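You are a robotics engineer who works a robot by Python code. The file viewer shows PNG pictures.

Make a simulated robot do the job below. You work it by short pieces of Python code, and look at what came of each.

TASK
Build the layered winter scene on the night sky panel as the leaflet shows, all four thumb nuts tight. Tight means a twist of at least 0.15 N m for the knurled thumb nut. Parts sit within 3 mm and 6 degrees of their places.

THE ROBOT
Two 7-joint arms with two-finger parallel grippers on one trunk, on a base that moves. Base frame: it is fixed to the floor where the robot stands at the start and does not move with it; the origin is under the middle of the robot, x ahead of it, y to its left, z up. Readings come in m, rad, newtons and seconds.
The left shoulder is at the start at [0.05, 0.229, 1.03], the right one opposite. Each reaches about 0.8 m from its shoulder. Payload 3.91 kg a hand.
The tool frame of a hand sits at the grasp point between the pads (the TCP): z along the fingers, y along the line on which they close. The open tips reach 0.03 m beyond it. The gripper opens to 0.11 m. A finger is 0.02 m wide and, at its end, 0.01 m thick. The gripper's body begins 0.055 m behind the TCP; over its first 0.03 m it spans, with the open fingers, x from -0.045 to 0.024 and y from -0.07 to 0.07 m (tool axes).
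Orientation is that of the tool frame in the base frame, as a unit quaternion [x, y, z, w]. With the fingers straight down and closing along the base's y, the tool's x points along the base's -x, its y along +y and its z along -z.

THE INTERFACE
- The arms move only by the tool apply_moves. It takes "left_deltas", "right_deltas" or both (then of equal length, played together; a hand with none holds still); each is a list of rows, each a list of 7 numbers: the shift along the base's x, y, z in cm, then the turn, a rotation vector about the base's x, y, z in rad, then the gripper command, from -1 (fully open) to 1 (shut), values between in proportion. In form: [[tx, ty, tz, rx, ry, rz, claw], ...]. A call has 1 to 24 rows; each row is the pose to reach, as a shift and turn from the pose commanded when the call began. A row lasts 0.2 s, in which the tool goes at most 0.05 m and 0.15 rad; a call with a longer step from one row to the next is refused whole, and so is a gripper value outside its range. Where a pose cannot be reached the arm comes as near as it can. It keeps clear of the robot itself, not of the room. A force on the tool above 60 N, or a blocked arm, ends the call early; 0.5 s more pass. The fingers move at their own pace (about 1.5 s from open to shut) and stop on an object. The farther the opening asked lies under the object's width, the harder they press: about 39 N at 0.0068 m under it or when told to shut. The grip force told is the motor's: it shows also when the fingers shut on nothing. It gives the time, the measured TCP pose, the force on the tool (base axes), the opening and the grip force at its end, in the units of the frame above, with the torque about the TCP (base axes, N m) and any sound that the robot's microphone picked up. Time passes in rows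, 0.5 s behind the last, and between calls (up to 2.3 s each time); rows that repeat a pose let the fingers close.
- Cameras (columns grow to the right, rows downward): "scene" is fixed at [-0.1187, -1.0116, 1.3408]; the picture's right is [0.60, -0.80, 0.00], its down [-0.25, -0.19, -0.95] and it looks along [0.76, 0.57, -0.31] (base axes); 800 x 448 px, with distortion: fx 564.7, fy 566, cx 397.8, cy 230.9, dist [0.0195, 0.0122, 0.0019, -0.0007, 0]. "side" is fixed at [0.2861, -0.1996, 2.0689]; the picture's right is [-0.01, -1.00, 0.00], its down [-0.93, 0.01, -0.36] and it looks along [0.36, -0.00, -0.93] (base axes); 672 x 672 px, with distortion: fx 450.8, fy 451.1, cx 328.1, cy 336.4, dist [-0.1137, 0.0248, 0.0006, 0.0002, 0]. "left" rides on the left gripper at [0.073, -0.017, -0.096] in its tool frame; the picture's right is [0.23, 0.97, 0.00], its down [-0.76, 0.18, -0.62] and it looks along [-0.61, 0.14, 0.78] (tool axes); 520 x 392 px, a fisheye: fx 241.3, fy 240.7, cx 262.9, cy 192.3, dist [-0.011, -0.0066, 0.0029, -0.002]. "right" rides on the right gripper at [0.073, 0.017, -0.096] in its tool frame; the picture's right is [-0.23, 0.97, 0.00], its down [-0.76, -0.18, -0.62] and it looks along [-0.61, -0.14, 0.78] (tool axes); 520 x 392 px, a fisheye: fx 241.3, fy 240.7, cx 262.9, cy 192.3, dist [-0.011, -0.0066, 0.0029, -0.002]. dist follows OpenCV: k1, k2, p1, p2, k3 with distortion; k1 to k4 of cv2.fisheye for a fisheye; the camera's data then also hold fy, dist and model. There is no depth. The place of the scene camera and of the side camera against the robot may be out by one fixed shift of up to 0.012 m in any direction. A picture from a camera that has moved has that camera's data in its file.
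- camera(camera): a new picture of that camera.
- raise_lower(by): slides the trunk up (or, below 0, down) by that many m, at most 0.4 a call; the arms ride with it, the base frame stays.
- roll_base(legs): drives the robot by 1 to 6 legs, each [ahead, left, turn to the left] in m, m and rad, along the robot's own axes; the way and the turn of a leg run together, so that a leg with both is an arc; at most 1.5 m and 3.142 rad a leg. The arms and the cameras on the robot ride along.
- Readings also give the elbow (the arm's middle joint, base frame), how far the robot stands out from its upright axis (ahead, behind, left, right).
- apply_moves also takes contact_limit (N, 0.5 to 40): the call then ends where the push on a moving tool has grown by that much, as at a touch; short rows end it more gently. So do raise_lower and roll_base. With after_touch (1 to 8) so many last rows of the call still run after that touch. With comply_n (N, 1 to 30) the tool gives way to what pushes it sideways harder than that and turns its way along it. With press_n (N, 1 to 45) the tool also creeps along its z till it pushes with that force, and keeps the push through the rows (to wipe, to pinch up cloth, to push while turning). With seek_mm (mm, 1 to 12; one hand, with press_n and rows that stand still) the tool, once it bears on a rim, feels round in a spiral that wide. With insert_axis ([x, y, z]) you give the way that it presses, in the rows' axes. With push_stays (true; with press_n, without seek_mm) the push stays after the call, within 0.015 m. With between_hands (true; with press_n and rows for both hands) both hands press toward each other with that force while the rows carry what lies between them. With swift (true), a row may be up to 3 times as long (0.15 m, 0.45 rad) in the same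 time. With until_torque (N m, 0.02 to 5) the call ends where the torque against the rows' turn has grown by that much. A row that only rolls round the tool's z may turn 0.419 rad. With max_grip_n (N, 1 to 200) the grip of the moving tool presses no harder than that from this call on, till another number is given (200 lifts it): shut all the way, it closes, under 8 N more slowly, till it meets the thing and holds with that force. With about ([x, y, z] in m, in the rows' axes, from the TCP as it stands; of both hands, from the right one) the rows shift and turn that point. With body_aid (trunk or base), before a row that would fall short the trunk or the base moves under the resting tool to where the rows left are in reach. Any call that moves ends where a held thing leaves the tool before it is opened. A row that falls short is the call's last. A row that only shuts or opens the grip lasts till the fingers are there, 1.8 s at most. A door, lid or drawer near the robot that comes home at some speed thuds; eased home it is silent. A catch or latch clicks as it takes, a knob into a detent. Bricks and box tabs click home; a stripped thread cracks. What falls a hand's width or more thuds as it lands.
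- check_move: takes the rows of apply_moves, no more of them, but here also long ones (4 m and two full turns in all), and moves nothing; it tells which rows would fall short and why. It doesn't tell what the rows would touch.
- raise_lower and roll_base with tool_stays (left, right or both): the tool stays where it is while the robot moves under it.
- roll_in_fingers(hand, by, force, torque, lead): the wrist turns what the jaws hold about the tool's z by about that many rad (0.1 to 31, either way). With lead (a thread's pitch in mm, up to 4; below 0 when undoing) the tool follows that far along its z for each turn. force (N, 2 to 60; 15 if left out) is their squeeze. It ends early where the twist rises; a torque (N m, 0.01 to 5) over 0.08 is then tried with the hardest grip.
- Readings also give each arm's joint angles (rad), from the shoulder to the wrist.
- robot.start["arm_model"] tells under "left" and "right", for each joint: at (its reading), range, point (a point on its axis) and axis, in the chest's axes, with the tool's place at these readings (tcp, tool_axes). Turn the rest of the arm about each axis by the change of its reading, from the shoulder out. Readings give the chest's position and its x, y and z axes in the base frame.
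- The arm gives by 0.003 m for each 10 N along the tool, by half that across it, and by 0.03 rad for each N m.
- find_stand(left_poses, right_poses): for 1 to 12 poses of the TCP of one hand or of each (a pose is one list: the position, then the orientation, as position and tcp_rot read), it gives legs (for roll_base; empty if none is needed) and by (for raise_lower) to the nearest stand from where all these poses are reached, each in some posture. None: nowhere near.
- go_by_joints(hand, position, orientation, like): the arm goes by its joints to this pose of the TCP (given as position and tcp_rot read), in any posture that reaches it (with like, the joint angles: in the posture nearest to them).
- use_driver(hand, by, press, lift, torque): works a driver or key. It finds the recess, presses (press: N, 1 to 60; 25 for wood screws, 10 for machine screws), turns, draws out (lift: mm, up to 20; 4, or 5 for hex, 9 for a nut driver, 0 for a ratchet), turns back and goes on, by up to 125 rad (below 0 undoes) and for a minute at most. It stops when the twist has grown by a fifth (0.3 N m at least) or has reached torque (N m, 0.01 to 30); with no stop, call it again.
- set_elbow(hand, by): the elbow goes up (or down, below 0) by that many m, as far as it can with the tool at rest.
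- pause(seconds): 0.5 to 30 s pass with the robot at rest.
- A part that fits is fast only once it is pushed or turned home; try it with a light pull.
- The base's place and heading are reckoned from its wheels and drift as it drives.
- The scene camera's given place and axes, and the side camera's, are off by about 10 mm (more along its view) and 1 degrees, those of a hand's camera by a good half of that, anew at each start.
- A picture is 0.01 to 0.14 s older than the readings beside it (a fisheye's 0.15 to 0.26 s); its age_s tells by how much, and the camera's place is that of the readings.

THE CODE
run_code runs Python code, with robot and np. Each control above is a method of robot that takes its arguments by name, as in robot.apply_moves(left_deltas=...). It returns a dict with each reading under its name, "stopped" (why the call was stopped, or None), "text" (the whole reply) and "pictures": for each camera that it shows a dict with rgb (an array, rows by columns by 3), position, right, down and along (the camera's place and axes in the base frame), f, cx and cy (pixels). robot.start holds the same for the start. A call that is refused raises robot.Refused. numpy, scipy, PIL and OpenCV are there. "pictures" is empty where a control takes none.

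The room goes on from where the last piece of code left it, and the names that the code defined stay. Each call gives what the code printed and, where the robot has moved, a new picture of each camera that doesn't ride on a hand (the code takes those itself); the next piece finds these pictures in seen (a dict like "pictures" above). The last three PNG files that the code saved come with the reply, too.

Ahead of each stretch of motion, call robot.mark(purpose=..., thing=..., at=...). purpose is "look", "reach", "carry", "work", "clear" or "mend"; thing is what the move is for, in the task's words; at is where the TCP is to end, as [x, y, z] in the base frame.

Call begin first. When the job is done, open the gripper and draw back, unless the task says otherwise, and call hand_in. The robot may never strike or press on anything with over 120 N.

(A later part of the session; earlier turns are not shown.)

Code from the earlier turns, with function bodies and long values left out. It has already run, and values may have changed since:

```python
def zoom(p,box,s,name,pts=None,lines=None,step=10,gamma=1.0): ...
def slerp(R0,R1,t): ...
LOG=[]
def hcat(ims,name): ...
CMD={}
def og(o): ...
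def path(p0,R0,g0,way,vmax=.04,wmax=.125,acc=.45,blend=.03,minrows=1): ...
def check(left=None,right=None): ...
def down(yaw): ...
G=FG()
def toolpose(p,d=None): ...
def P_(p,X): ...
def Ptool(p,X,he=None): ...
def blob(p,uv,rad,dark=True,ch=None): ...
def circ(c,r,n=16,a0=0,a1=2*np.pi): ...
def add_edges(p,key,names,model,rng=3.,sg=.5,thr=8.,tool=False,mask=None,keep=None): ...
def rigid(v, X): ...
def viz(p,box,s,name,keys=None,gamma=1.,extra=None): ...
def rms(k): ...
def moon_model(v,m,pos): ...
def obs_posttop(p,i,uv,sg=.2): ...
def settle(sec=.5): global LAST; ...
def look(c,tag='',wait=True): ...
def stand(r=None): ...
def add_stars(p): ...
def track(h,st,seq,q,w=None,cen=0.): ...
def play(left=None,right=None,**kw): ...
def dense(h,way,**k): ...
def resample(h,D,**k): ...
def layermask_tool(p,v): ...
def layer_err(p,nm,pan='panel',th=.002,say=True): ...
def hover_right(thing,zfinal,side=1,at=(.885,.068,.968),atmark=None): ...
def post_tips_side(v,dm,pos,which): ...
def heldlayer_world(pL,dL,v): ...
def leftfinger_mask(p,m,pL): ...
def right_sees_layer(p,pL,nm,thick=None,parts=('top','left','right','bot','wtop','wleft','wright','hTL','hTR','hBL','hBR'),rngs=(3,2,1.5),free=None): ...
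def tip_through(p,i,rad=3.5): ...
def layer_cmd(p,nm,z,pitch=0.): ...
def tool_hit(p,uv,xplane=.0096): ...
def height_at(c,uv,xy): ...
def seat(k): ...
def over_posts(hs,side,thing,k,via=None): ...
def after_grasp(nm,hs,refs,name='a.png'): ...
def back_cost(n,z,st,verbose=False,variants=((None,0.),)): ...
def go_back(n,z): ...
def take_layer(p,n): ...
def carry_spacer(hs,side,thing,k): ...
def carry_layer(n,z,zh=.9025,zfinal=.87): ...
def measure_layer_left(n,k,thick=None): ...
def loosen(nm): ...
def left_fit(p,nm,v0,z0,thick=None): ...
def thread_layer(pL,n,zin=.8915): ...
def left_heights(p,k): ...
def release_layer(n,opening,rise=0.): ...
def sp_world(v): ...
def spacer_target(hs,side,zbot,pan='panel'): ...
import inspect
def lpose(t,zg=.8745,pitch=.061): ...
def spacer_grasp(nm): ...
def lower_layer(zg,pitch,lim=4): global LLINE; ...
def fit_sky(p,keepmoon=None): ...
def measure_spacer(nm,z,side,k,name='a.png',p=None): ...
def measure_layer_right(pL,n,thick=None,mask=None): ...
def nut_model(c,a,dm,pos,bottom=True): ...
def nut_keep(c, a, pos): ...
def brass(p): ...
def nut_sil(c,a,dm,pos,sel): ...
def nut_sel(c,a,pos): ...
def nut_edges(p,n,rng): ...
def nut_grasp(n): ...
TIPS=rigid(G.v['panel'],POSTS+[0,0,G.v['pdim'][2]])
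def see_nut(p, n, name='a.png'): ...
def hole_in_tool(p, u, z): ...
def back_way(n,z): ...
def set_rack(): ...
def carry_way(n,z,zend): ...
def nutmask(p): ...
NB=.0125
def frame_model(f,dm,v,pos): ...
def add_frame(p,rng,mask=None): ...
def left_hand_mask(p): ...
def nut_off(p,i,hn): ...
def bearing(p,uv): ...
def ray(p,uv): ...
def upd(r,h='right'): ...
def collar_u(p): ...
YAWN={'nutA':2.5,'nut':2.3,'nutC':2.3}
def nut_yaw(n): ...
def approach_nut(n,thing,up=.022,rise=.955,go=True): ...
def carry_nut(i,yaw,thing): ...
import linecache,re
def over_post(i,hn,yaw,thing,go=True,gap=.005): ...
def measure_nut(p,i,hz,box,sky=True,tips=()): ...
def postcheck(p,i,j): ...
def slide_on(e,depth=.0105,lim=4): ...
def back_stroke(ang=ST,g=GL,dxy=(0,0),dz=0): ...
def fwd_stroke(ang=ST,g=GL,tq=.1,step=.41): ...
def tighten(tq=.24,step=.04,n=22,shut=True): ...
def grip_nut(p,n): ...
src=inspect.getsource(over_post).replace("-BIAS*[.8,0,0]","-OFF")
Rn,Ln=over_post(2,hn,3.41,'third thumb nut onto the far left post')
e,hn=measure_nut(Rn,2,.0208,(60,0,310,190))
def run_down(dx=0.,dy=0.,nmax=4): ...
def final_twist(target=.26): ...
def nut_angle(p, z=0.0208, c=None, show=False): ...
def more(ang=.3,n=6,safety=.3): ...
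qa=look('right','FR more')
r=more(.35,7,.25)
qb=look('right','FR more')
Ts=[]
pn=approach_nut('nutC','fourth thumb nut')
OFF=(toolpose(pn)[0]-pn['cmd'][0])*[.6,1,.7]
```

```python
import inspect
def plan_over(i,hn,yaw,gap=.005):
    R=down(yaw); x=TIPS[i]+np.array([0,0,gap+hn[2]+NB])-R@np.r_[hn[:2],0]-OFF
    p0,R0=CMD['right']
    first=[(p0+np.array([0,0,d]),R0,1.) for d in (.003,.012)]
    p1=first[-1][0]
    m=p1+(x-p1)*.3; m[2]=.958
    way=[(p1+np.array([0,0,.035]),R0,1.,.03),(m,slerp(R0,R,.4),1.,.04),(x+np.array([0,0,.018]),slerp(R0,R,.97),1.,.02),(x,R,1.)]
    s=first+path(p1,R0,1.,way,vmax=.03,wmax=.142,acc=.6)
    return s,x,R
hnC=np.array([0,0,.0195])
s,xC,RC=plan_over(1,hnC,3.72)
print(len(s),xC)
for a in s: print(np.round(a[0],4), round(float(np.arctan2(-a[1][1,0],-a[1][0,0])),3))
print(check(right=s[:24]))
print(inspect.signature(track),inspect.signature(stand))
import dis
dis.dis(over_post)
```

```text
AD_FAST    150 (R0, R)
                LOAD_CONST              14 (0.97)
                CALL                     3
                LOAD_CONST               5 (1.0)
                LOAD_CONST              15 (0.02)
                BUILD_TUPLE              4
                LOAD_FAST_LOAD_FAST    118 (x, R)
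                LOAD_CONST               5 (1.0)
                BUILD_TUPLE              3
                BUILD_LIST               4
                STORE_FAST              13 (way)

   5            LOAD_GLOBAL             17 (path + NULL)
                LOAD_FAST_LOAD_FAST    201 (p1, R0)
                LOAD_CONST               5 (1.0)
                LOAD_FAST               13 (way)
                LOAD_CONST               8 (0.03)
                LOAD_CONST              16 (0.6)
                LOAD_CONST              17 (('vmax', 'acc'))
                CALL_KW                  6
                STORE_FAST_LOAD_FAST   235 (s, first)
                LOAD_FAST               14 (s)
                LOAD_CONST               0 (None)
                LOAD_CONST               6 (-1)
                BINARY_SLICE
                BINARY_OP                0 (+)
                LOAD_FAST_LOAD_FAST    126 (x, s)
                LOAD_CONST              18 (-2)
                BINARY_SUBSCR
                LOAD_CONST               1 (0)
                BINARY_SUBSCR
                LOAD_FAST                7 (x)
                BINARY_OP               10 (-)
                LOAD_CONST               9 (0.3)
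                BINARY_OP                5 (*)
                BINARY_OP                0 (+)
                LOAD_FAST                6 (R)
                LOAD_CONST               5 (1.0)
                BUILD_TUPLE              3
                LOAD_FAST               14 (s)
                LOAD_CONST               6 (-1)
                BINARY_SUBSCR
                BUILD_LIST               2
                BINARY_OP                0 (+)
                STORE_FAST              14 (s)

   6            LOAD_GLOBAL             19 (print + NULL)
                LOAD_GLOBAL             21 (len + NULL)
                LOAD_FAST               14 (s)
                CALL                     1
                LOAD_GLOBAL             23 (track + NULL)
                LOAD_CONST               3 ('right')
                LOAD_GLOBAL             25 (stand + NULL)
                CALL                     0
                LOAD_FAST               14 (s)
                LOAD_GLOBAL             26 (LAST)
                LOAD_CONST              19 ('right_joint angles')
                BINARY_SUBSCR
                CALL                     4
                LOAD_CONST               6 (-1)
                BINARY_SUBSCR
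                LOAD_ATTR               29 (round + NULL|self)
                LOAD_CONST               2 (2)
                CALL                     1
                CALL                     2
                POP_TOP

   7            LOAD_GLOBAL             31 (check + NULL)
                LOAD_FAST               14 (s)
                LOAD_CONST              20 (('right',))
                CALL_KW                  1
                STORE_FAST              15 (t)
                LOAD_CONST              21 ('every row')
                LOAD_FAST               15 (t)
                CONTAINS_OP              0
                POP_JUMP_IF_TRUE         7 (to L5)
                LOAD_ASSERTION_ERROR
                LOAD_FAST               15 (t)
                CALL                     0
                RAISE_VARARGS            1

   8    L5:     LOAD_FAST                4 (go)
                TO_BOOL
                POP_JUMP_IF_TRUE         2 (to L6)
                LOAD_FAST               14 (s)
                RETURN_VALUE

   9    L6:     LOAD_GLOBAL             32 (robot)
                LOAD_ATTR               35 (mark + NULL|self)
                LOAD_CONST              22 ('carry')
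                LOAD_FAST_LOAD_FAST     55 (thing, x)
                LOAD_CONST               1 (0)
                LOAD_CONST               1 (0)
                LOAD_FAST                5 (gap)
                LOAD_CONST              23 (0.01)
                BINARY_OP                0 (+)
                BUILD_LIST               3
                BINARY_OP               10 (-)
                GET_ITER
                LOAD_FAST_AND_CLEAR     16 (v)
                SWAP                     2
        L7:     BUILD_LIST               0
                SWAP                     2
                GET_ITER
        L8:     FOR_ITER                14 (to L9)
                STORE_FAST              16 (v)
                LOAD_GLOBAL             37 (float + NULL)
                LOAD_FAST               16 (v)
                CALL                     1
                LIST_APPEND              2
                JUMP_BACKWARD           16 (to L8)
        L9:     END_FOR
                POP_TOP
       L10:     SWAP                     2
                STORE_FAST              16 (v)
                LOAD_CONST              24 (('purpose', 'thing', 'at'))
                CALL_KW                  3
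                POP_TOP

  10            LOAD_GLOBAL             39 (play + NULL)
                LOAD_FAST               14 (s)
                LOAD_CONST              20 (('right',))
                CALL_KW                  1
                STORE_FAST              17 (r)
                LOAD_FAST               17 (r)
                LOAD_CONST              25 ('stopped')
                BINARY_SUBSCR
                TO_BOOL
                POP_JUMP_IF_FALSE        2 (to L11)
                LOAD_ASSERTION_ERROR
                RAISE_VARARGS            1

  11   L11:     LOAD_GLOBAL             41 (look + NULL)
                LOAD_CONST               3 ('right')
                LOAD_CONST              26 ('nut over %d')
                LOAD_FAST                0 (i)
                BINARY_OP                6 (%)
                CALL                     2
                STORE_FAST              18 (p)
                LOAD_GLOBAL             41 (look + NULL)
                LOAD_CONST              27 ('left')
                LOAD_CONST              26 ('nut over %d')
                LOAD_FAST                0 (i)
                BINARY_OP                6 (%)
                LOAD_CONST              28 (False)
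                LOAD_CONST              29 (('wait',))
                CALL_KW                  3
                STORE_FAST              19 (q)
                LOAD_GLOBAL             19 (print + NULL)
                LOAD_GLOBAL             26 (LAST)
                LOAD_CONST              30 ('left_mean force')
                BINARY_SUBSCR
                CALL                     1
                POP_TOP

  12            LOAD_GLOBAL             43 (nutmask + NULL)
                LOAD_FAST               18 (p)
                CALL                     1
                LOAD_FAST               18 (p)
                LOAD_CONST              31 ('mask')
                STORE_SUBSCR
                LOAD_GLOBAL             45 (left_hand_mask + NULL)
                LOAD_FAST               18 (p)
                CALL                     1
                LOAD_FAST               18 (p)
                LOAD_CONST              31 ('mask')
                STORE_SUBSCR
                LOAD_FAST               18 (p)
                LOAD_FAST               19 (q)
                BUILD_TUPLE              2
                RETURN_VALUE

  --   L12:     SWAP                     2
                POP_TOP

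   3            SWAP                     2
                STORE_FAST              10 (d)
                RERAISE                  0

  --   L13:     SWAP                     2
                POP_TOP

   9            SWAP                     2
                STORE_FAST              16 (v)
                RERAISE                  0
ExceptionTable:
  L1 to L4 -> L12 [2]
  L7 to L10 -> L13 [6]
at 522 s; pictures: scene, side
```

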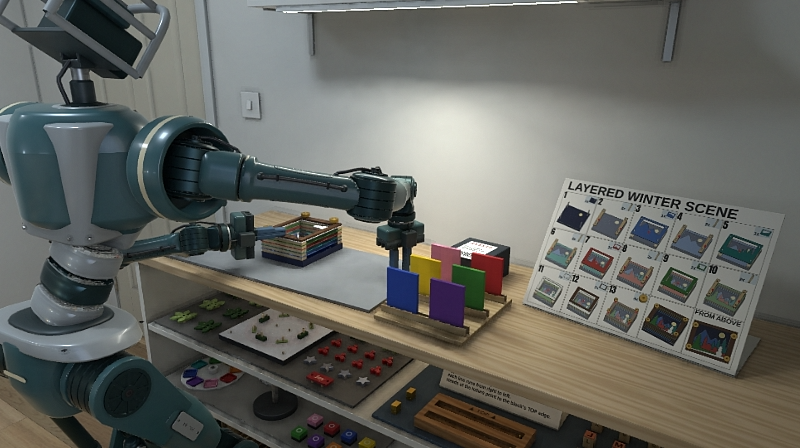

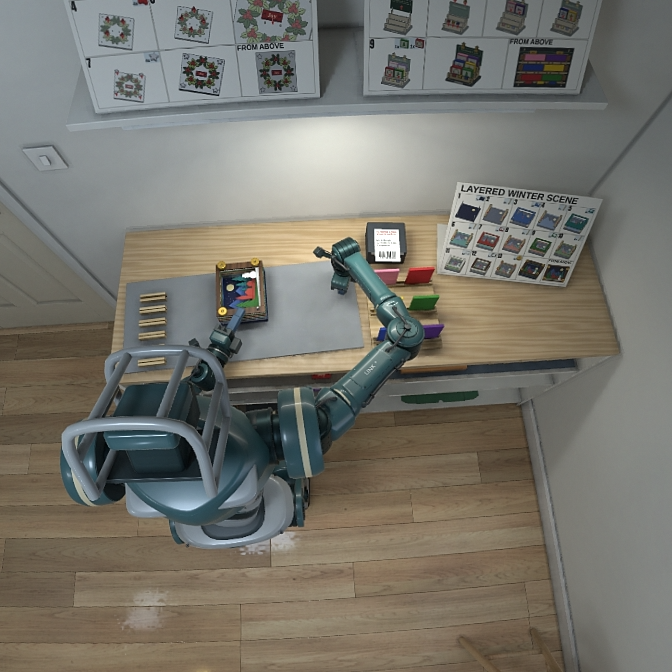

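```python
print(len(s),xC)
for a in s: print(np.round(a[0],4), round(float(np.arctan2(-a[1][1,0],-a[1][0,0])),3))
print(check(right=s[:24]))
print(track('right',stand(),s,LAST['right_joint angles'])[-1].round(2))
print(robot.start['arm_model']['right'].keys() if isinstance(robot.start['arm_model']['right'],dict) else type(robot.start['arm_model']['right']))
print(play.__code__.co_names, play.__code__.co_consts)
```

```text
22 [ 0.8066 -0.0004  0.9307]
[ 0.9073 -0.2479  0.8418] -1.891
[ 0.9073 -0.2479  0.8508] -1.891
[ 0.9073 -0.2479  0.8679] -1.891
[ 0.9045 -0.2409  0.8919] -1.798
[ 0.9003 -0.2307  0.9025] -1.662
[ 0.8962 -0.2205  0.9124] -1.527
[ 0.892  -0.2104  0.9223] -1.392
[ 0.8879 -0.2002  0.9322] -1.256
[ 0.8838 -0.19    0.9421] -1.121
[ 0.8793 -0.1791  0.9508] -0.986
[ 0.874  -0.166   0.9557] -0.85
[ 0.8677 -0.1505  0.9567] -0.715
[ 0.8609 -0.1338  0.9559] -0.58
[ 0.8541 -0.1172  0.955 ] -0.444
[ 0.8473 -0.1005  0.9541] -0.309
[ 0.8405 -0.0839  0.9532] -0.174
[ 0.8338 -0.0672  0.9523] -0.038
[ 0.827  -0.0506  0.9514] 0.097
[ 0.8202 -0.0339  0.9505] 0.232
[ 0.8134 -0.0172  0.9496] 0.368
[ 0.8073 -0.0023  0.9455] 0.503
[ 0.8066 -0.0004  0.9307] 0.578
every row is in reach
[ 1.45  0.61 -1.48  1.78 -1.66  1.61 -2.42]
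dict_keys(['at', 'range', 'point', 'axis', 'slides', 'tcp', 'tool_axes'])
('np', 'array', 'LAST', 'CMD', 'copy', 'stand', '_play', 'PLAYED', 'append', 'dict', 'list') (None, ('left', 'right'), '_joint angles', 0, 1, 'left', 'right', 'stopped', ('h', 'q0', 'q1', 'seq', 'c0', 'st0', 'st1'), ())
at 522 s; pictures: scene, side
```

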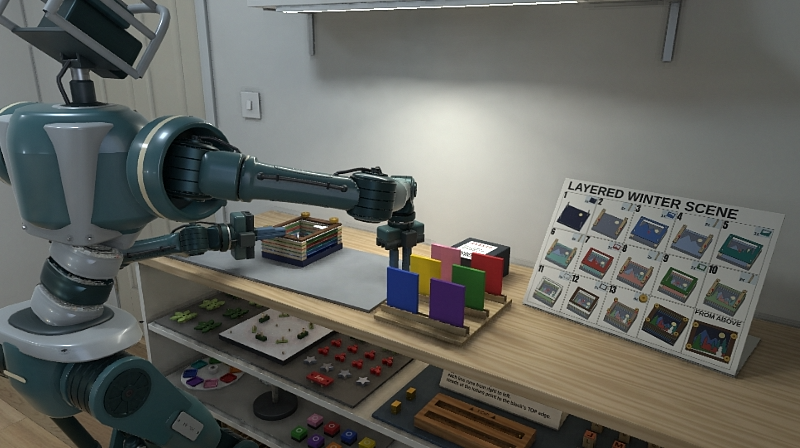

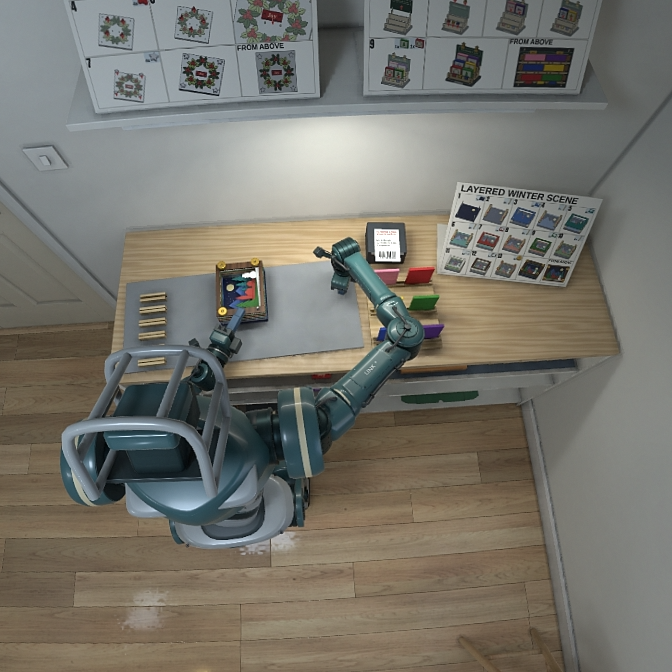

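```python
s2=s[:-1]+[(xC+(s[-2][0]-xC)*.3,RC,1.),s[-1]]
t=check(right=s2); assert 'every row' in t,t
robot.mark(purpose='carry',thing='fourth thumb nut',at=[float(v) for v in xC-np.array([0,0,.015])])
r=play(right=s2); print(r['stopped']); assert not r['stopped']
Rn=look('right','nut over 1')
print(LAST['left_mean force'],LAST['right_opening'],LAST['right_position'],LAST['right_joint angles'])
Rn['mask']=nutmask(Rn); Rn['mask']=left_hand_mask(Rn)
from PIL import Image
Image.fromarray(Rn['rgb']).resize((1300,980),Image.LANCZOS).save('a.png')
```

```text
t 526.8 stopped None chest z 1.1366
  right [ 0.8074 -0.0006  0.9311] err mm [ 0.8 -0.2  0.4] mrad [3.3 3.1 8.1] F [0.2, -0.8, -0.2] T [-0.01, 0.03, 0.01] open 0.0231 38.8 
     q [1.468, 0.614, -1.494, 1.775, -1.644, 1.602, -2.429] elb [0.7062, -0.2833, 1.1116]
  * left_still pressing with 10
  * right joints allow a turn about the tool's z of [5.411, -0.524]
None
[0.26, 0.0, 10.35] 0.0231 [0.8074, -0.0008, 0.9313] [1.468, 0.614, -1.494, 1.775, -1.644, 1.602, -2.428]
at 527 s; pictures: scene, side, a.png
```

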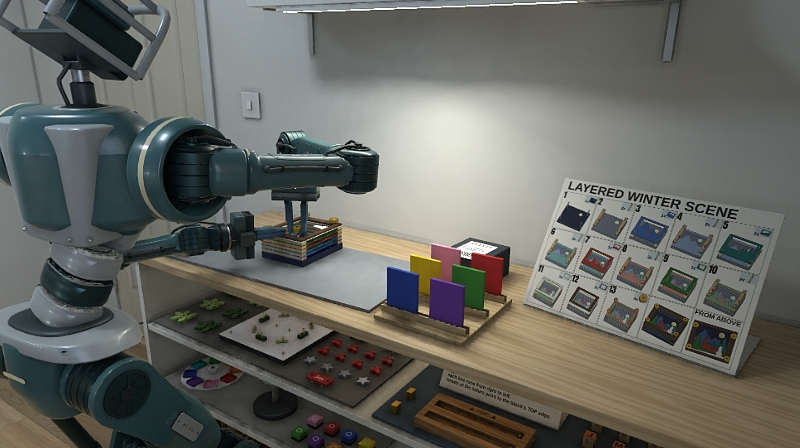

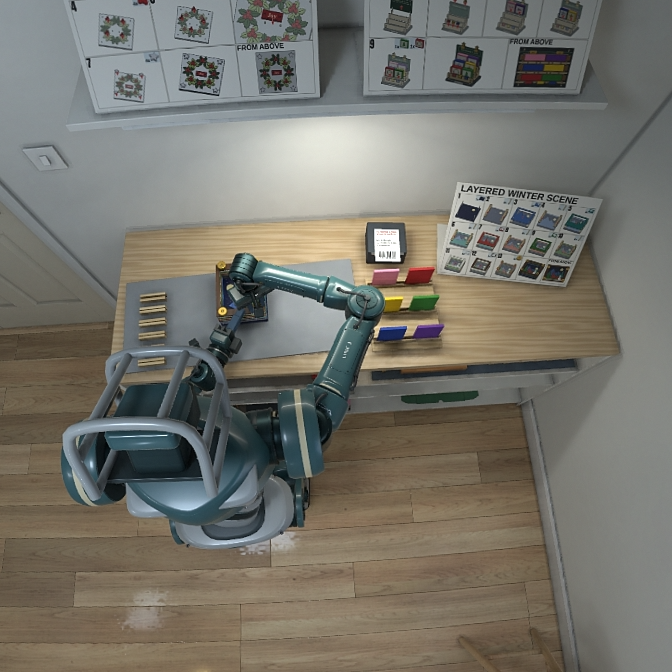

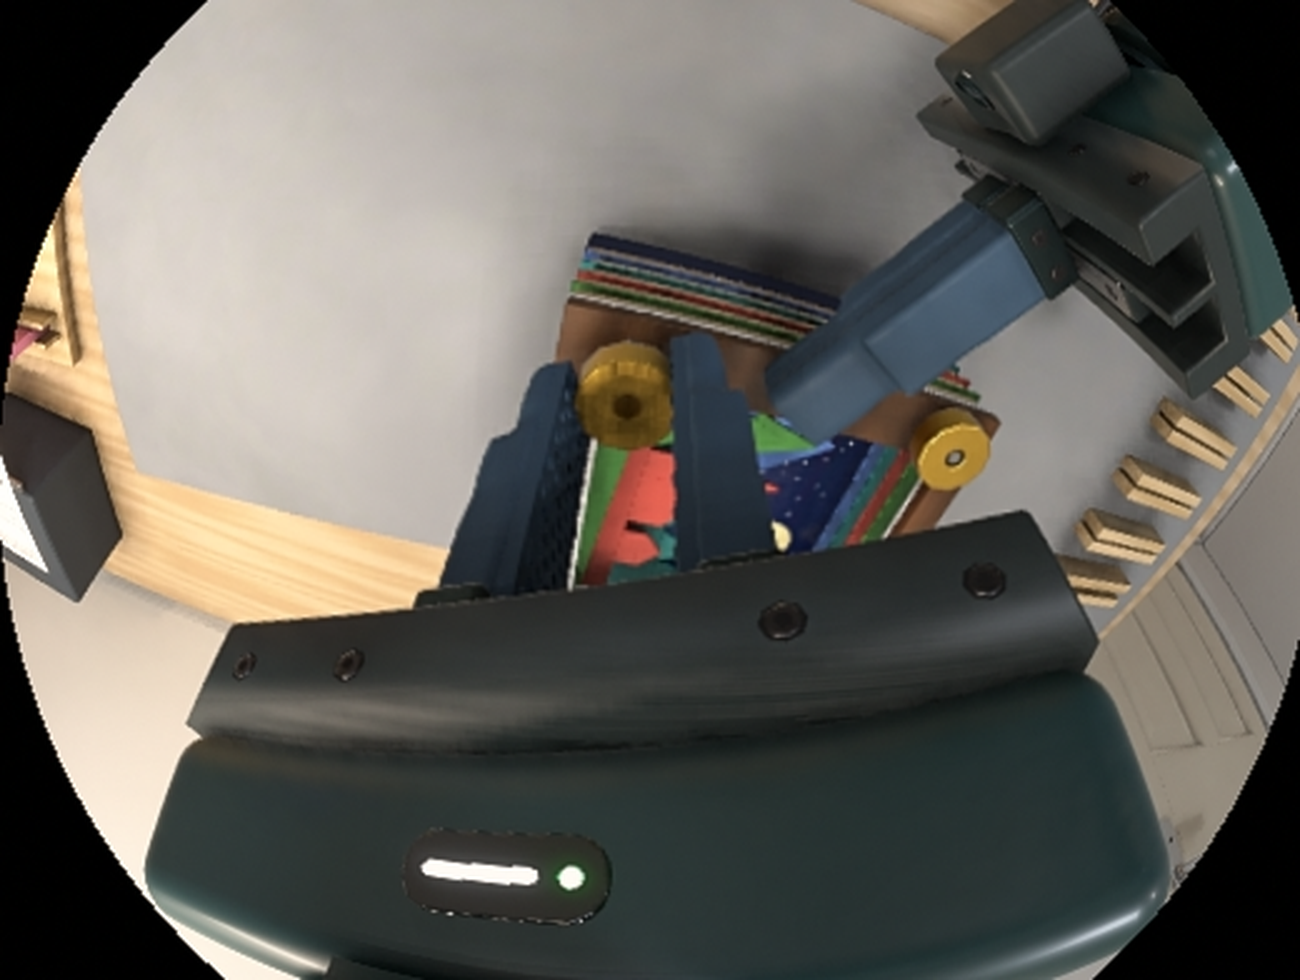

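```python
Ln=look('left','nut over 1',wait=False)
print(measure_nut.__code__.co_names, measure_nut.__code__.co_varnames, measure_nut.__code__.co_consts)
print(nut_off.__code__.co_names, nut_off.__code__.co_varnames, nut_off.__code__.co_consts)
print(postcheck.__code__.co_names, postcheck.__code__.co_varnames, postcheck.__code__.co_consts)
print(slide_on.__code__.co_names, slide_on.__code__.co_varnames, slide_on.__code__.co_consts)
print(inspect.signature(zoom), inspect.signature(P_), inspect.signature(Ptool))
Image.fromarray(Ln['rgb']).resize((1300,980),Image.LANCZOS).save('b.png')
```

```text
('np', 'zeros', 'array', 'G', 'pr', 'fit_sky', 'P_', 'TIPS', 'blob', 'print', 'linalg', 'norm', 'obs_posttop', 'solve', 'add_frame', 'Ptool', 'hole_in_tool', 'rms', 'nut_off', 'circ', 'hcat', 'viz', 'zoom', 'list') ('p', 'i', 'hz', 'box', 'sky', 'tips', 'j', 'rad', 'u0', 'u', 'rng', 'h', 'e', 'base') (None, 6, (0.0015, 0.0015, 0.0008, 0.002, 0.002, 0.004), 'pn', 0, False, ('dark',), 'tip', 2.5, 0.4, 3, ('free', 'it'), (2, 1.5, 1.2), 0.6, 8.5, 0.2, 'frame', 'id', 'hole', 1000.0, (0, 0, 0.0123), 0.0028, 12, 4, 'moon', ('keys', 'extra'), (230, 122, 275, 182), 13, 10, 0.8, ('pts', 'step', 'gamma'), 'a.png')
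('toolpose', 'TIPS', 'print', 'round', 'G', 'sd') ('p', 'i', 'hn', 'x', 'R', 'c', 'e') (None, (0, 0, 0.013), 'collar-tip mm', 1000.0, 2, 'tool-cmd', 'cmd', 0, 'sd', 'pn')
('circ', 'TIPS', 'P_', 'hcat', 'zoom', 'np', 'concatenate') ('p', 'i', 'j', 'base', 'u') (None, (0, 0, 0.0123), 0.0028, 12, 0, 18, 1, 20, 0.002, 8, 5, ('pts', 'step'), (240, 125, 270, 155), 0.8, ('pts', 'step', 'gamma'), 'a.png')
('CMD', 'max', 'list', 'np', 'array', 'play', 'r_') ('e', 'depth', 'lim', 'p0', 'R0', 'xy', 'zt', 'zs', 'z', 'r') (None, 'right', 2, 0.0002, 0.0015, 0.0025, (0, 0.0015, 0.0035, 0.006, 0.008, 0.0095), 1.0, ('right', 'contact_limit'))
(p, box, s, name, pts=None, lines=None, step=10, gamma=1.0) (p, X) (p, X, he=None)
at 527 s; pictures: b.png
```

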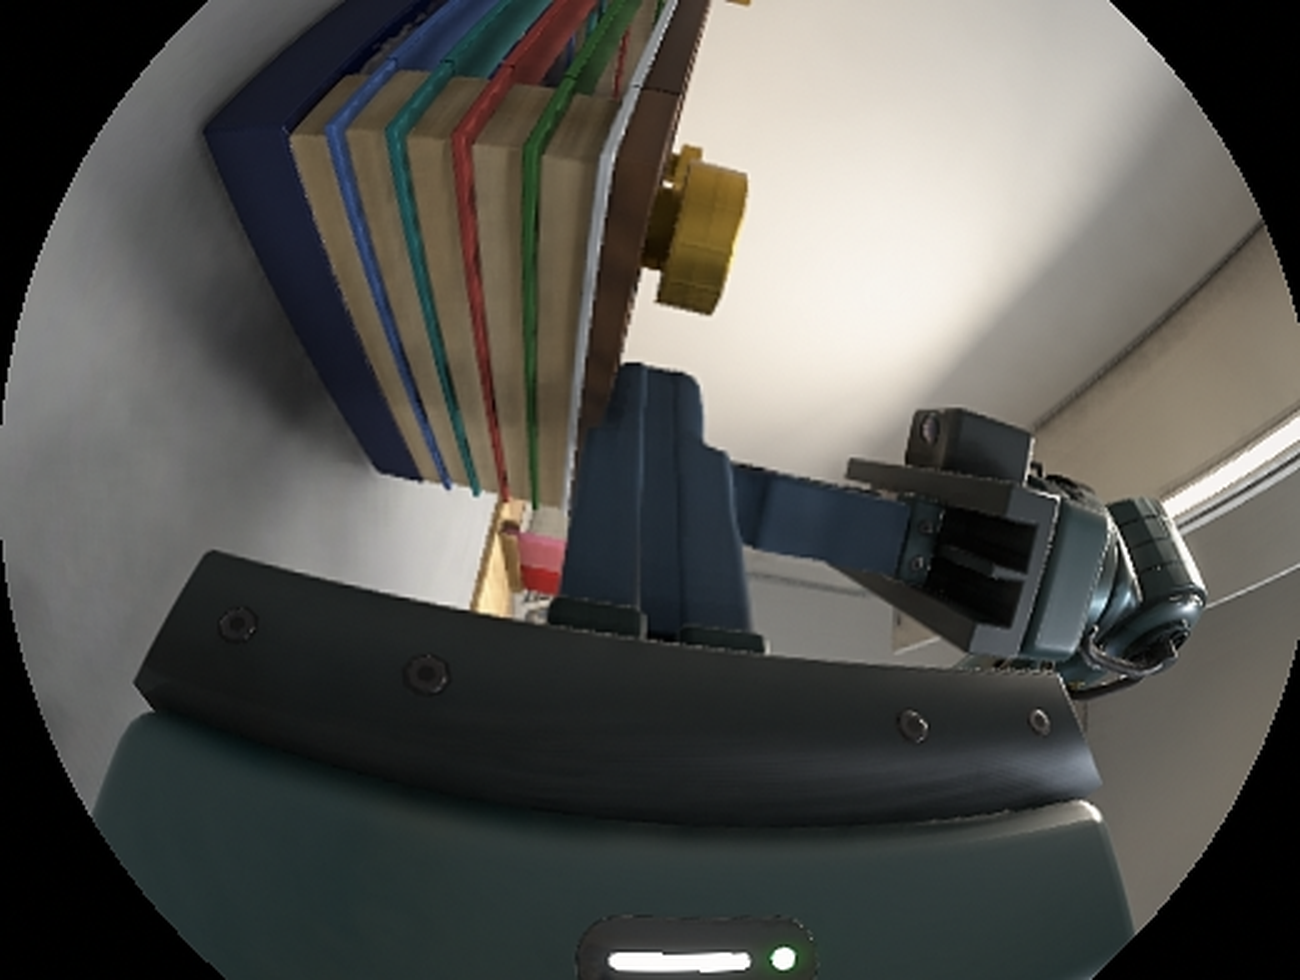

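```python
import io,contextlib
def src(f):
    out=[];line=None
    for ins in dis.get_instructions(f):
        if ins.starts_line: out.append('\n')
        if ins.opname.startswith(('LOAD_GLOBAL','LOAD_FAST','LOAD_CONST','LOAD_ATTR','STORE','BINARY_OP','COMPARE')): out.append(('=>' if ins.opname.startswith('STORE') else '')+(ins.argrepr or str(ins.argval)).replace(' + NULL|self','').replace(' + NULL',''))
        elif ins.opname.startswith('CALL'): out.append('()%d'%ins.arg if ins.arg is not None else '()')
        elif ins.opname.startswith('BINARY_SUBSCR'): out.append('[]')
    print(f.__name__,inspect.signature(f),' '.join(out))
for f in (measure_nut,hole_in_tool,blob,nut_off,slide_on): src(f)
```

```text
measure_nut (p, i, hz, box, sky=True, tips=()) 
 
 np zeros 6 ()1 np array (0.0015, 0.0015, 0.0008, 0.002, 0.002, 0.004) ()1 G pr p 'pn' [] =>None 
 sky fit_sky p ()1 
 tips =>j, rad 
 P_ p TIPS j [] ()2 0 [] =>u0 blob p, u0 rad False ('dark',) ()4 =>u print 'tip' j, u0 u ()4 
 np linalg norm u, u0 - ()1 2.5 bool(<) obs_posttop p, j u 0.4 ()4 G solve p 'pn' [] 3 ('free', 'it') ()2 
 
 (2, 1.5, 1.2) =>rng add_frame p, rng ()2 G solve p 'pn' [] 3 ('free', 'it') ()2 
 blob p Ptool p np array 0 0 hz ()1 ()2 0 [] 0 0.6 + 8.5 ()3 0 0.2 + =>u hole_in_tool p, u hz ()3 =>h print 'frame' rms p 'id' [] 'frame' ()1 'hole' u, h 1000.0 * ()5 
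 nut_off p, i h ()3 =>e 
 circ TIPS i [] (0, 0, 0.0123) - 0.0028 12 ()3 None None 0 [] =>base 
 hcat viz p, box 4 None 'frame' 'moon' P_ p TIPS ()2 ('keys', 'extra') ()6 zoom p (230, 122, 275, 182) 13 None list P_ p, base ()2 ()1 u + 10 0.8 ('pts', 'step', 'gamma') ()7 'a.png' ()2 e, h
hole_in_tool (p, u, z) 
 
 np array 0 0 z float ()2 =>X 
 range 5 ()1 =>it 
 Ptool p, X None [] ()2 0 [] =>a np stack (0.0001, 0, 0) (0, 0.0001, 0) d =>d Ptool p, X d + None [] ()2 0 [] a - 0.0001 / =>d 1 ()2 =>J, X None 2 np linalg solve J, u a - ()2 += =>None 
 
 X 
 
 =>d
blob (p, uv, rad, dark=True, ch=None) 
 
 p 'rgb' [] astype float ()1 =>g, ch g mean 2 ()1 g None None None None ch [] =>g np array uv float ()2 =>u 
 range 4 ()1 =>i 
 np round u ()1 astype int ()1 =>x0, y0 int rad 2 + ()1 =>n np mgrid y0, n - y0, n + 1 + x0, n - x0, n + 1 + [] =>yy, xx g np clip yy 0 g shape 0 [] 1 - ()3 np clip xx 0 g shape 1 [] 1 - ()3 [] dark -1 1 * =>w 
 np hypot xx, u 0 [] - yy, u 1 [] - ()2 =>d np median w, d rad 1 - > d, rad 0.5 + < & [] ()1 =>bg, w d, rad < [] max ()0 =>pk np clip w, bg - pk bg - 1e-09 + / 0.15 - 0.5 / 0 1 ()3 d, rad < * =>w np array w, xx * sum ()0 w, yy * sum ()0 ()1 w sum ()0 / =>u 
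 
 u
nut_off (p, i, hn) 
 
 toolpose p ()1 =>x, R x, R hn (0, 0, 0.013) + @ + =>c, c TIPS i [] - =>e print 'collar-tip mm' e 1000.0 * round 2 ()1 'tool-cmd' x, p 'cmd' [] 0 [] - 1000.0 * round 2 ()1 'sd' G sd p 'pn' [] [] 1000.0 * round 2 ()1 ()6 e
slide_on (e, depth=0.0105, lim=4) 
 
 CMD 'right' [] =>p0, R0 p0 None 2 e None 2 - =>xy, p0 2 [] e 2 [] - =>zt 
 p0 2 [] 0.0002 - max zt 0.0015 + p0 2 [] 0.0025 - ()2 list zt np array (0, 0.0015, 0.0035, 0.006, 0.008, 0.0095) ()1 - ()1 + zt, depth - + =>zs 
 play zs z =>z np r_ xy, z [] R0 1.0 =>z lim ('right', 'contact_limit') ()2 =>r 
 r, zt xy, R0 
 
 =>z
at 527 s; pictures: none, as the robot has not moved
```

```python
e,hn=measure_nut(Rn,1,.0195,(200,80,410,250),sky=False,tips=[(0,3.5)])
print(e,hn)
```

```text
tip 0 [381.9401 181.5217] [380.1793 179.4557]
frame (13, 0.37) hole [250.5053 163.3637] [-0.573  -0.2533 19.5   ]
collar-tip mm [1.84 1.47 2.95] tool-cmd [ 2.    1.52 -0.22] sd [0.25 0.25 0.42 1.91 1.99 2.4 ]
[0.0018 0.0015 0.0029] [-0.0006 -0.0003  0.0195]
at 527 s; pictures: a.png
```

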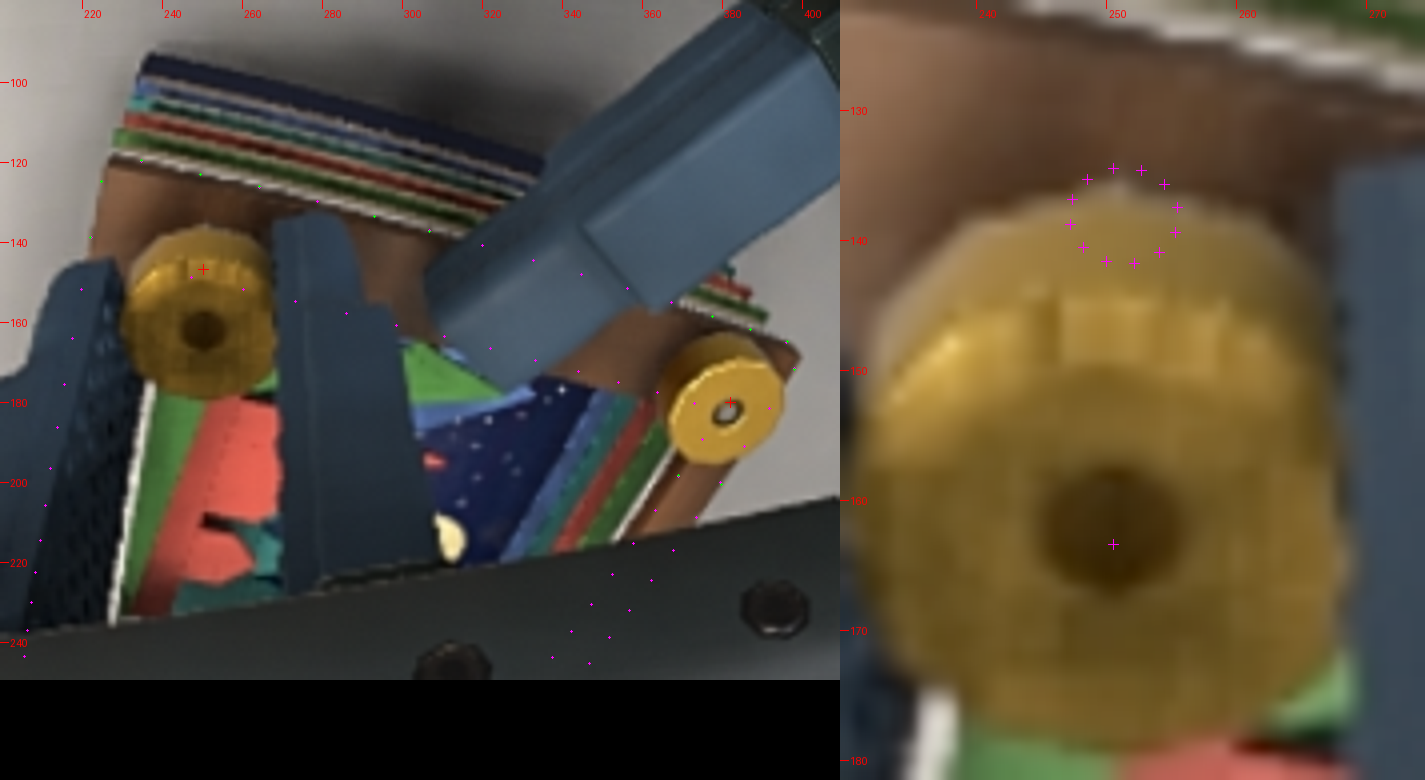

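```python
for f in (add_frame,obs_posttop,fit_sky,toolpose,rms,P_): src(f)
print([k for k in dir(G) if not k.startswith('__')])
print(Rn['pn'],Rn['id'],G.v[Rn['pn']] if hasattr(G,'v') else None)
hcat([zoom(Rn,(360,158,402,200),16,None,step=5),zoom(Rn,(215,105,290,180),9,None,step=5,gamma=.8)],'a.png')
zoom(Rn,(295,165,375,230),14,'b.png',step=5,gamma=.8)
```

```text
add_frame (p, rng, mask=None) 
 
 add_edges p 'frame' ('frame', 'fdim', 'panel') frame_model rng, mask p 'mask' [] mask 8 0.5 ('mask', 'thr', 'sg') ()8
obs_posttop (p, i, uv, sg=0.2) 
 
 
 np array float ()2 =>uv G add 'id' [] 'top%d' % 'vars' [] 'panel' 'pdim' + i p sg uv <code object <lambda> at 0x7faf2b599530, file "code25", line 3> ()3
fit_sky (p, keepmoon=None) 
 
 G f pop p 'id' [] 'posts' None ()2 p get 'meas' ()2 pop 'posts' None ()2 np zeros 6 ()1 G v p 'pn' [] =>None 
 (3, 2) =>rng 
 add_edges p 'moon' 'panel' 'moonp' moon_model rng, p 'mask' [] 20 keepmoon ('mask', 'thr', 'keep') ()8 G solve p 'pn' [] 3 ('free', 'it') ()2 
 
 range 3 ()1 =>it 
 add_stars p ()1 =>n G solve p 'pn' [] 3 ('free', 'it') ()2 
 
 print 'stars' n 'moon' rms p 'id' [] 'moon' ()1 'sd' G sd p 'pn' [] [] 1000.0 * round 2 ()1 'tool-cmd mm' toolpose p ()1 0 [] p 'cmd' [] 0 [] - 1000.0 * round 2 ()1 ()8
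toolpose (p, d=None) 
 
 d G v p 'pn' [] [] d =>d, p 'x0' [] d None 3 + rvm d 3 None ()1 p 'R0' [] @
rms (k) 
 G res k ()1 =>r len r ()1 len r ()1 round float np sqrt np mean np minimum r, r * 9 ()2 ()1 ()1 ()1 2 ()2 0
P_ (p, X) 
 pj p campose p ()1 np array X float ()2 ()6 ()0
['add', 'f', 'pr', 'res', 'sd', 'solve', 'v', 'var']
pose130 130 [ 0.0014  0.0013 -0.0007 -0.0004 -0.0001 -0.0014]
at 527 s; pictures: a.png, b.png
```

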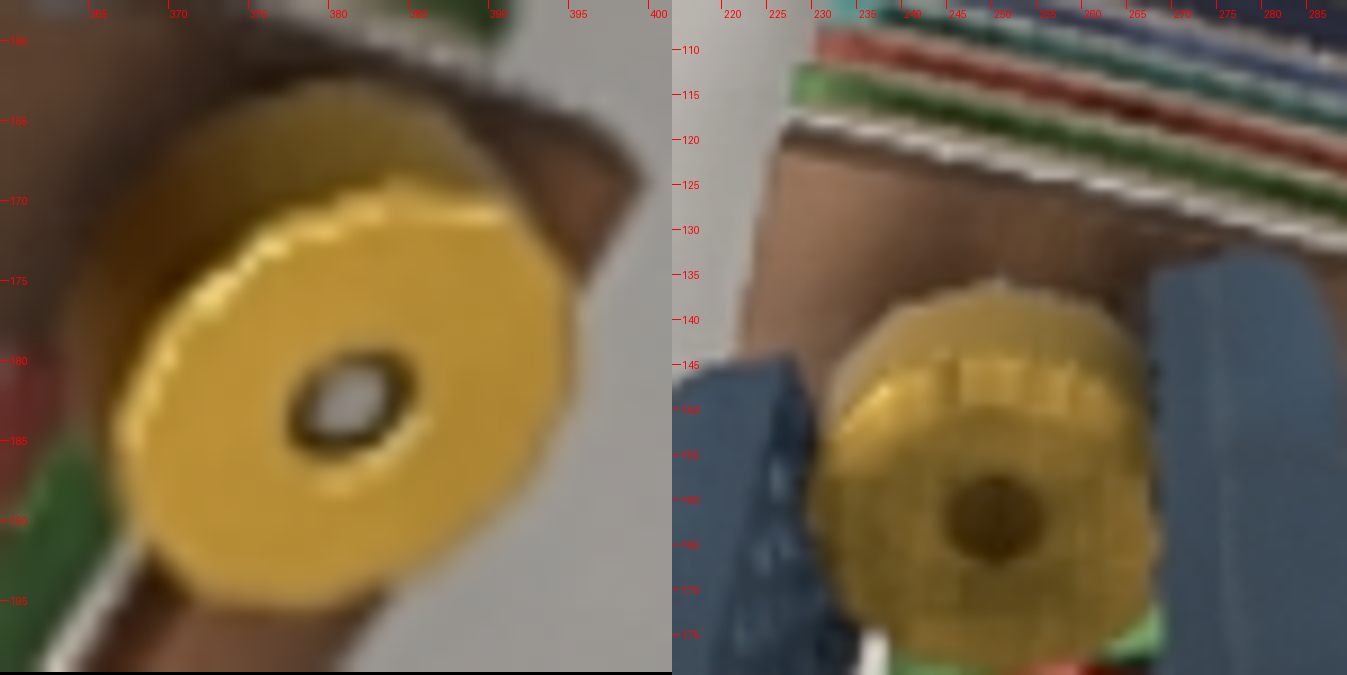

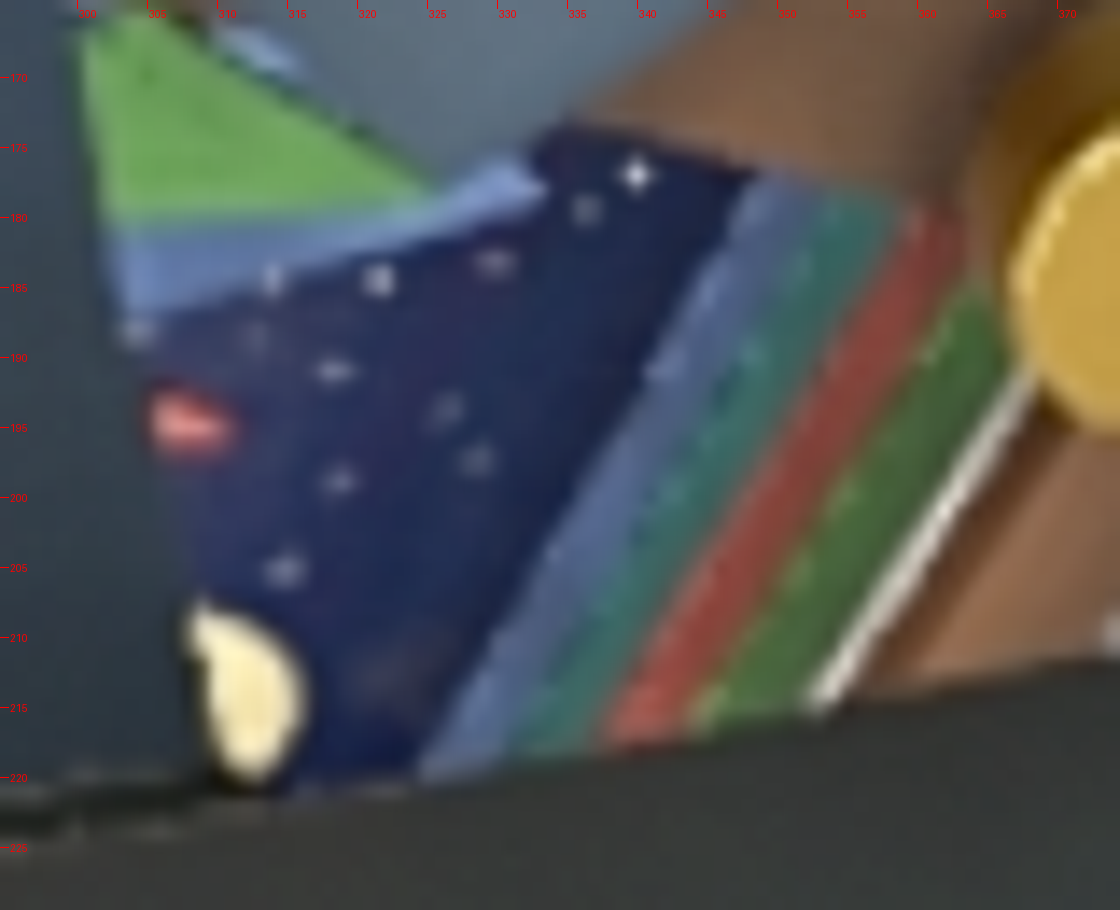

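```python
G.f.pop((Rn['id'],'frame'),None)
print([k for k in G.f if k[0]==Rn['id']])
obs_posttop(Rn,0,(381.35,182.6),.3)
fit_sky(Rn)
print('NL tip',P_(Rn,TIPS[0]))
u=np.array([250.4,162.2]); h=hole_in_tool(Rn,u,.0195); print(h*1e3)
e=nut_off(Rn,1,h)
base=circ(TIPS[1]-np.array([0,0,.0123]),.0028,12)
base=base[0] if isinstance(base,tuple) else base
print(np.shape(base))
hcat([viz(Rn,(200,80,410,250),4,None,keys=['moon'],extra=P_(Rn,TIPS)),zoom(Rn,(230,122,275,182),13,None,pts=list(P_(Rn,base))+[u],step=10,gamma=.8)],'a.png')
```

```text
[]
stars 4 moon (0, 0) sd [0.43 0.52 0.59 1.9  1.61 3.12] tool-cmd mm [-0.07  0.47  0.15]
NL tip [[381.1877 182.6943]]
[ 0.2099 -0.1078 19.5   ]
collar-tip mm [-0.99  0.13  3.31] tool-cmd [-0.07  0.47  0.15] sd [0.43 0.52 0.59 1.9  1.61 3.12]
(12, 2, 3)
Traceback (most recent call last):
  File "code175", line 11, in <module>
    hcat([viz(Rn,(200,80,410,250),4,None,keys=['moon'],extra=P_(Rn,TIPS)),zoom(Rn,(230,122,275,182),13,None,pts=list(P_(Rn,base))+[u],step=10,gamma=.8)],'a.png')
                                                                                                                     ~~^^^^^^^^^
  File "code16", line 63, in P_
    def P_(p,X): return pj(p,*campose(p),np.array(X,float))
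                        ~~^^^^^^^^^^^^^^^^^^^^^^^^^^^^^^^^^
  File "code16", line 38, in pj
    r=np.hypot(c[:,0],c[:,1]); th=np.arctan2(r,c[:,2]); t2=th*th; s=th*(1+t2*(d[0]+t2*(d[1]+t2*(d[2]+t2*d[3]))))/np.maximum(r,1e-12); x=c[:,0]*s; y=c[:,1]*s
                                               ~^^^^^
IndexError: index 2 is out of bounds for axis 1 with size 2
at 527 s; pictures: none, as the robot has not moved
```

```python
src(add_stars); src(frame_model); src(moon_model); src(add_edges); src(viz)
print({k:G.v[k] for k in ('frame','fdim','panel','pdim','moonp')})
base=circ(TIPS[1]-np.array([0,0,.0123]),.0028,12)[:,0]
hcat([viz(Rn,(200,80,410,250),4,None,keys=['moon','stars'],extra=P_(Rn,TIPS)),zoom(Rn,(230,122,275,182),13,None,pts=list(P_(Rn,base))+[u],step=10,gamma=.8)],'a.png')
```

```text
add_stars (p) 
 
 
 findstars p ()1 =>S_ 0 =>n 
 STARS =>nm 
 S_ 
 n 
 min S_ nm <code object <lambda> at 0x7faf2ab94030, file "code34", line 15> ('key',) ()2 =>t 
 np linalg norm t 0 [] G v [] - ()1 0.0012 bool(<) 
 G add p 'id' [] p 'vars' [] 'panel' + p, t 1 [] <code object <lambda> at 0x7faf2b599920, file "code34", line 17> ()3 n 1 += =>n 
 
 n
frame_model (f, dm, v, pos) 
 
 dm =>W, H =>w, h seg W H 0 W H 0 14 0.04 ()4 seg W, H 0 W, H 0 14 0.04 ()4 seg W H 0 W, H 0 16 0.03 ()4 seg W H 0 W, H 0 16 0.03 ()4 
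 seg w h 0 w h 0 12 0.06 ()4 seg w, h 0 w, h 0 12 0.06 ()4 seg w h 0 w, h 0 12 0.06 ()4 
 =>S 
 np concatenate S ()1 =>X rigid v rigid f, X ()2 ()2
moon_model (v, m, pos) 
 rigid v circ m 0 [] m 1 [] 0.0003 m 2 [] 20 ()3 ()2
add_edges (p, key, names, model, rng=3.0, sg=0.5, thr=8.0, tool=False, mask=None, keep=None) 
 
 
 model p tool <code object pr at 0x7faf2b74f3f0, file "code20", line 36> =>pr 
 G v 'vars' [] 0 [] [] G v 'vars' [] 1 [] [] names n =>n G v n [] =>n ()3 =>pos, R =>X 
 pj pos, R X None None 0 [] ()4 =>a pj pos, R X None None 1 [] ()4 a - =>t, t np linalg norm t 1 ('axis',) ()2 None None None [] /= =>t np c_ t None None 1 [] t None None 0 [] [] =>nrm 
 mask handmask ()1 mask =>m m shape =>H =>W 
 a None None 0 [] 3 > a None None 0 [] W 4 - < & a None None 1 [] 3 > & a None None 1 [] H 4 - < & =>ok np clip a round ()0 astype int ()1 0 W 1 - H 1 - ()3 =>ai m ai None None 1 [] ai None None 0 [] [] 0 == &= =>ok 
 keep keep X None None 0 [] a ()2 &= =>ok 
 edges a nrm rng ()4 =>me =>st_ st_ thr > &= =>ok [] =>me nrm [] =>nr 
 a setdefault 'meas' ()2 key =>None 
 me nr ok p pr sg <code object fn at 0x7faf2b57e0b0, file "code20", line 47> =>fn 
 G add 'id' [] key 'vars' [] list names ()1 + fn ()3 sum ()0 
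 
 =>n
viz (p, box, s, name, keys=None, gamma=1.0, extra=None) 
 
 
 zoom p None 20 gamma ('step', 'gamma') ()6 =>im ImageDraw Draw im ()1 =>d box s <code object <lambda> at 0x7faf2b57d7f0, file "code20", line 56> =>f 
 p get 'meas' ()2 items ()0 =>k =>me, a 
 keys k, keys 
 a =>u, f u ()1 =>x, y d ellipse x 1 - y 1 - x 1 + y 1 + (255, 0, 255) ('fill',) ()2 
 me =>u, f u ()1 =>x, y d ellipse x 1 - y 1 - x 1 + y 1 + (0, 255, 0) ('fill',) ()2 
 
 extra 
 extra =>u, f u ()1 =>x, y d line x 5 - y x 5 + y (255, 0, 0) ('fill',) ()2 d line x, y 5 - x, y 5 + (255, 0, 0) ('fill',) ()2 
 name im save name ()1 
 im
{'frame': array([-0.001 ,  0.0003,  0.0556, -0.0031]), 'fdim': array([0.0844, 0.0695, 0.0651, 0.0582]), 'panel': array([0.8771, 0.0569, 0.8273, 0.0981]), 'pdim': array([0.1689, 0.1395, 0.0677, 0.0028, 0.0023]), 'moonp': array([0.0323, 0.0383, 0.0121])}
at 527 s; pictures: a.png
```

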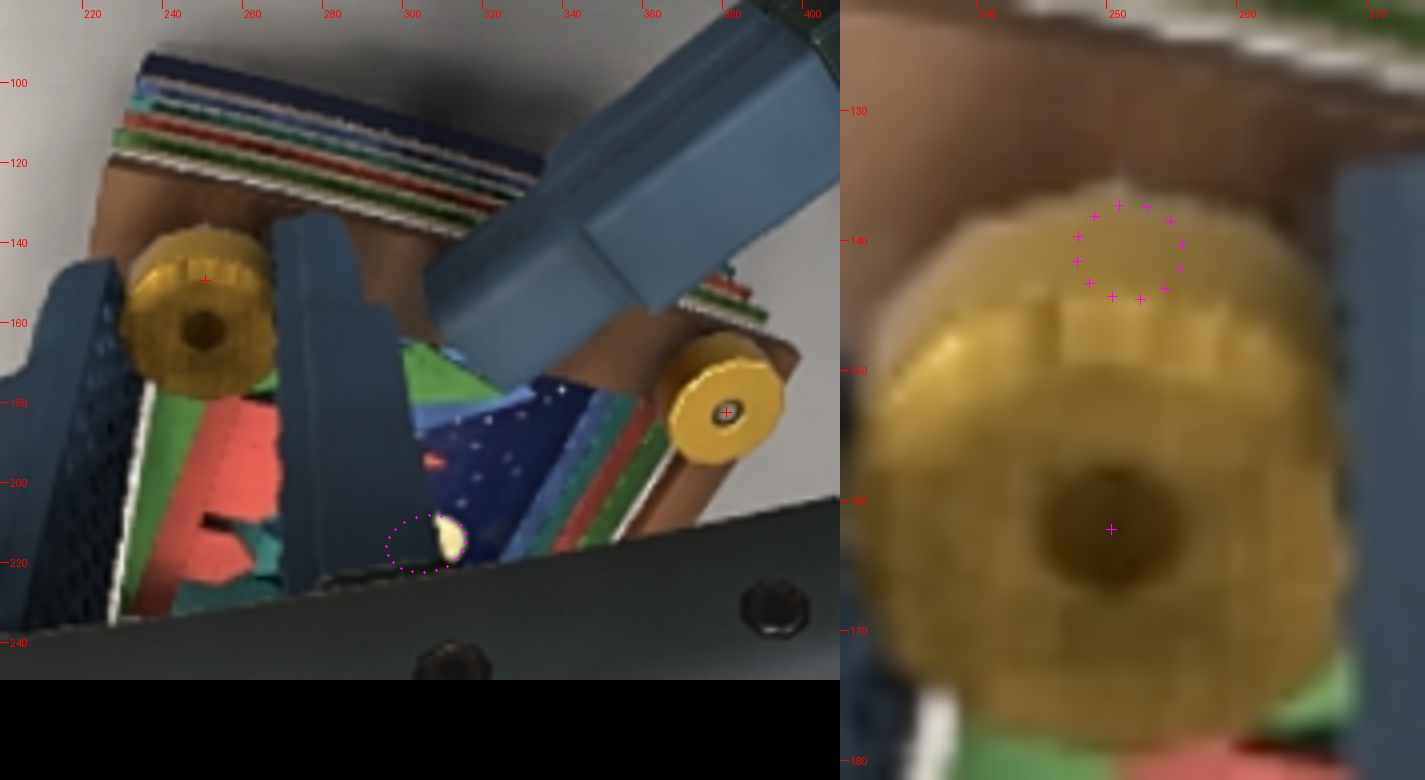

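```python
X=frame_model(G.v['frame'],G.v['fdim'],G.v['panel'],None)[:,0]
W_,H_=G.v['fdim'][:2]
cor=rigid(G.v['panel'],rigid(G.v['frame'],np.array([[-W_,-H_,0],[-W_,H_,0]])[:,None,:]))[:,0]
pc=rigid(G.v['panel'],np.array([[-G.v['pdim'][0]/2,-G.v['pdim'][1]/2,0]])[:,None,:])[:,0]
pts=list(P_(Rn,X))+list(P_(Rn,cor))+list(P_(Rn,pc))
hcat([zoom(Rn,(212,88,282,158),11,None,pts=pts,step=10,gamma=.8),zoom(Rn,(330,150,405,220),9,None,pts=pts,step=10,gamma=.8)],'a.png')
```

```text
at 527 s; pictures: a.png
```

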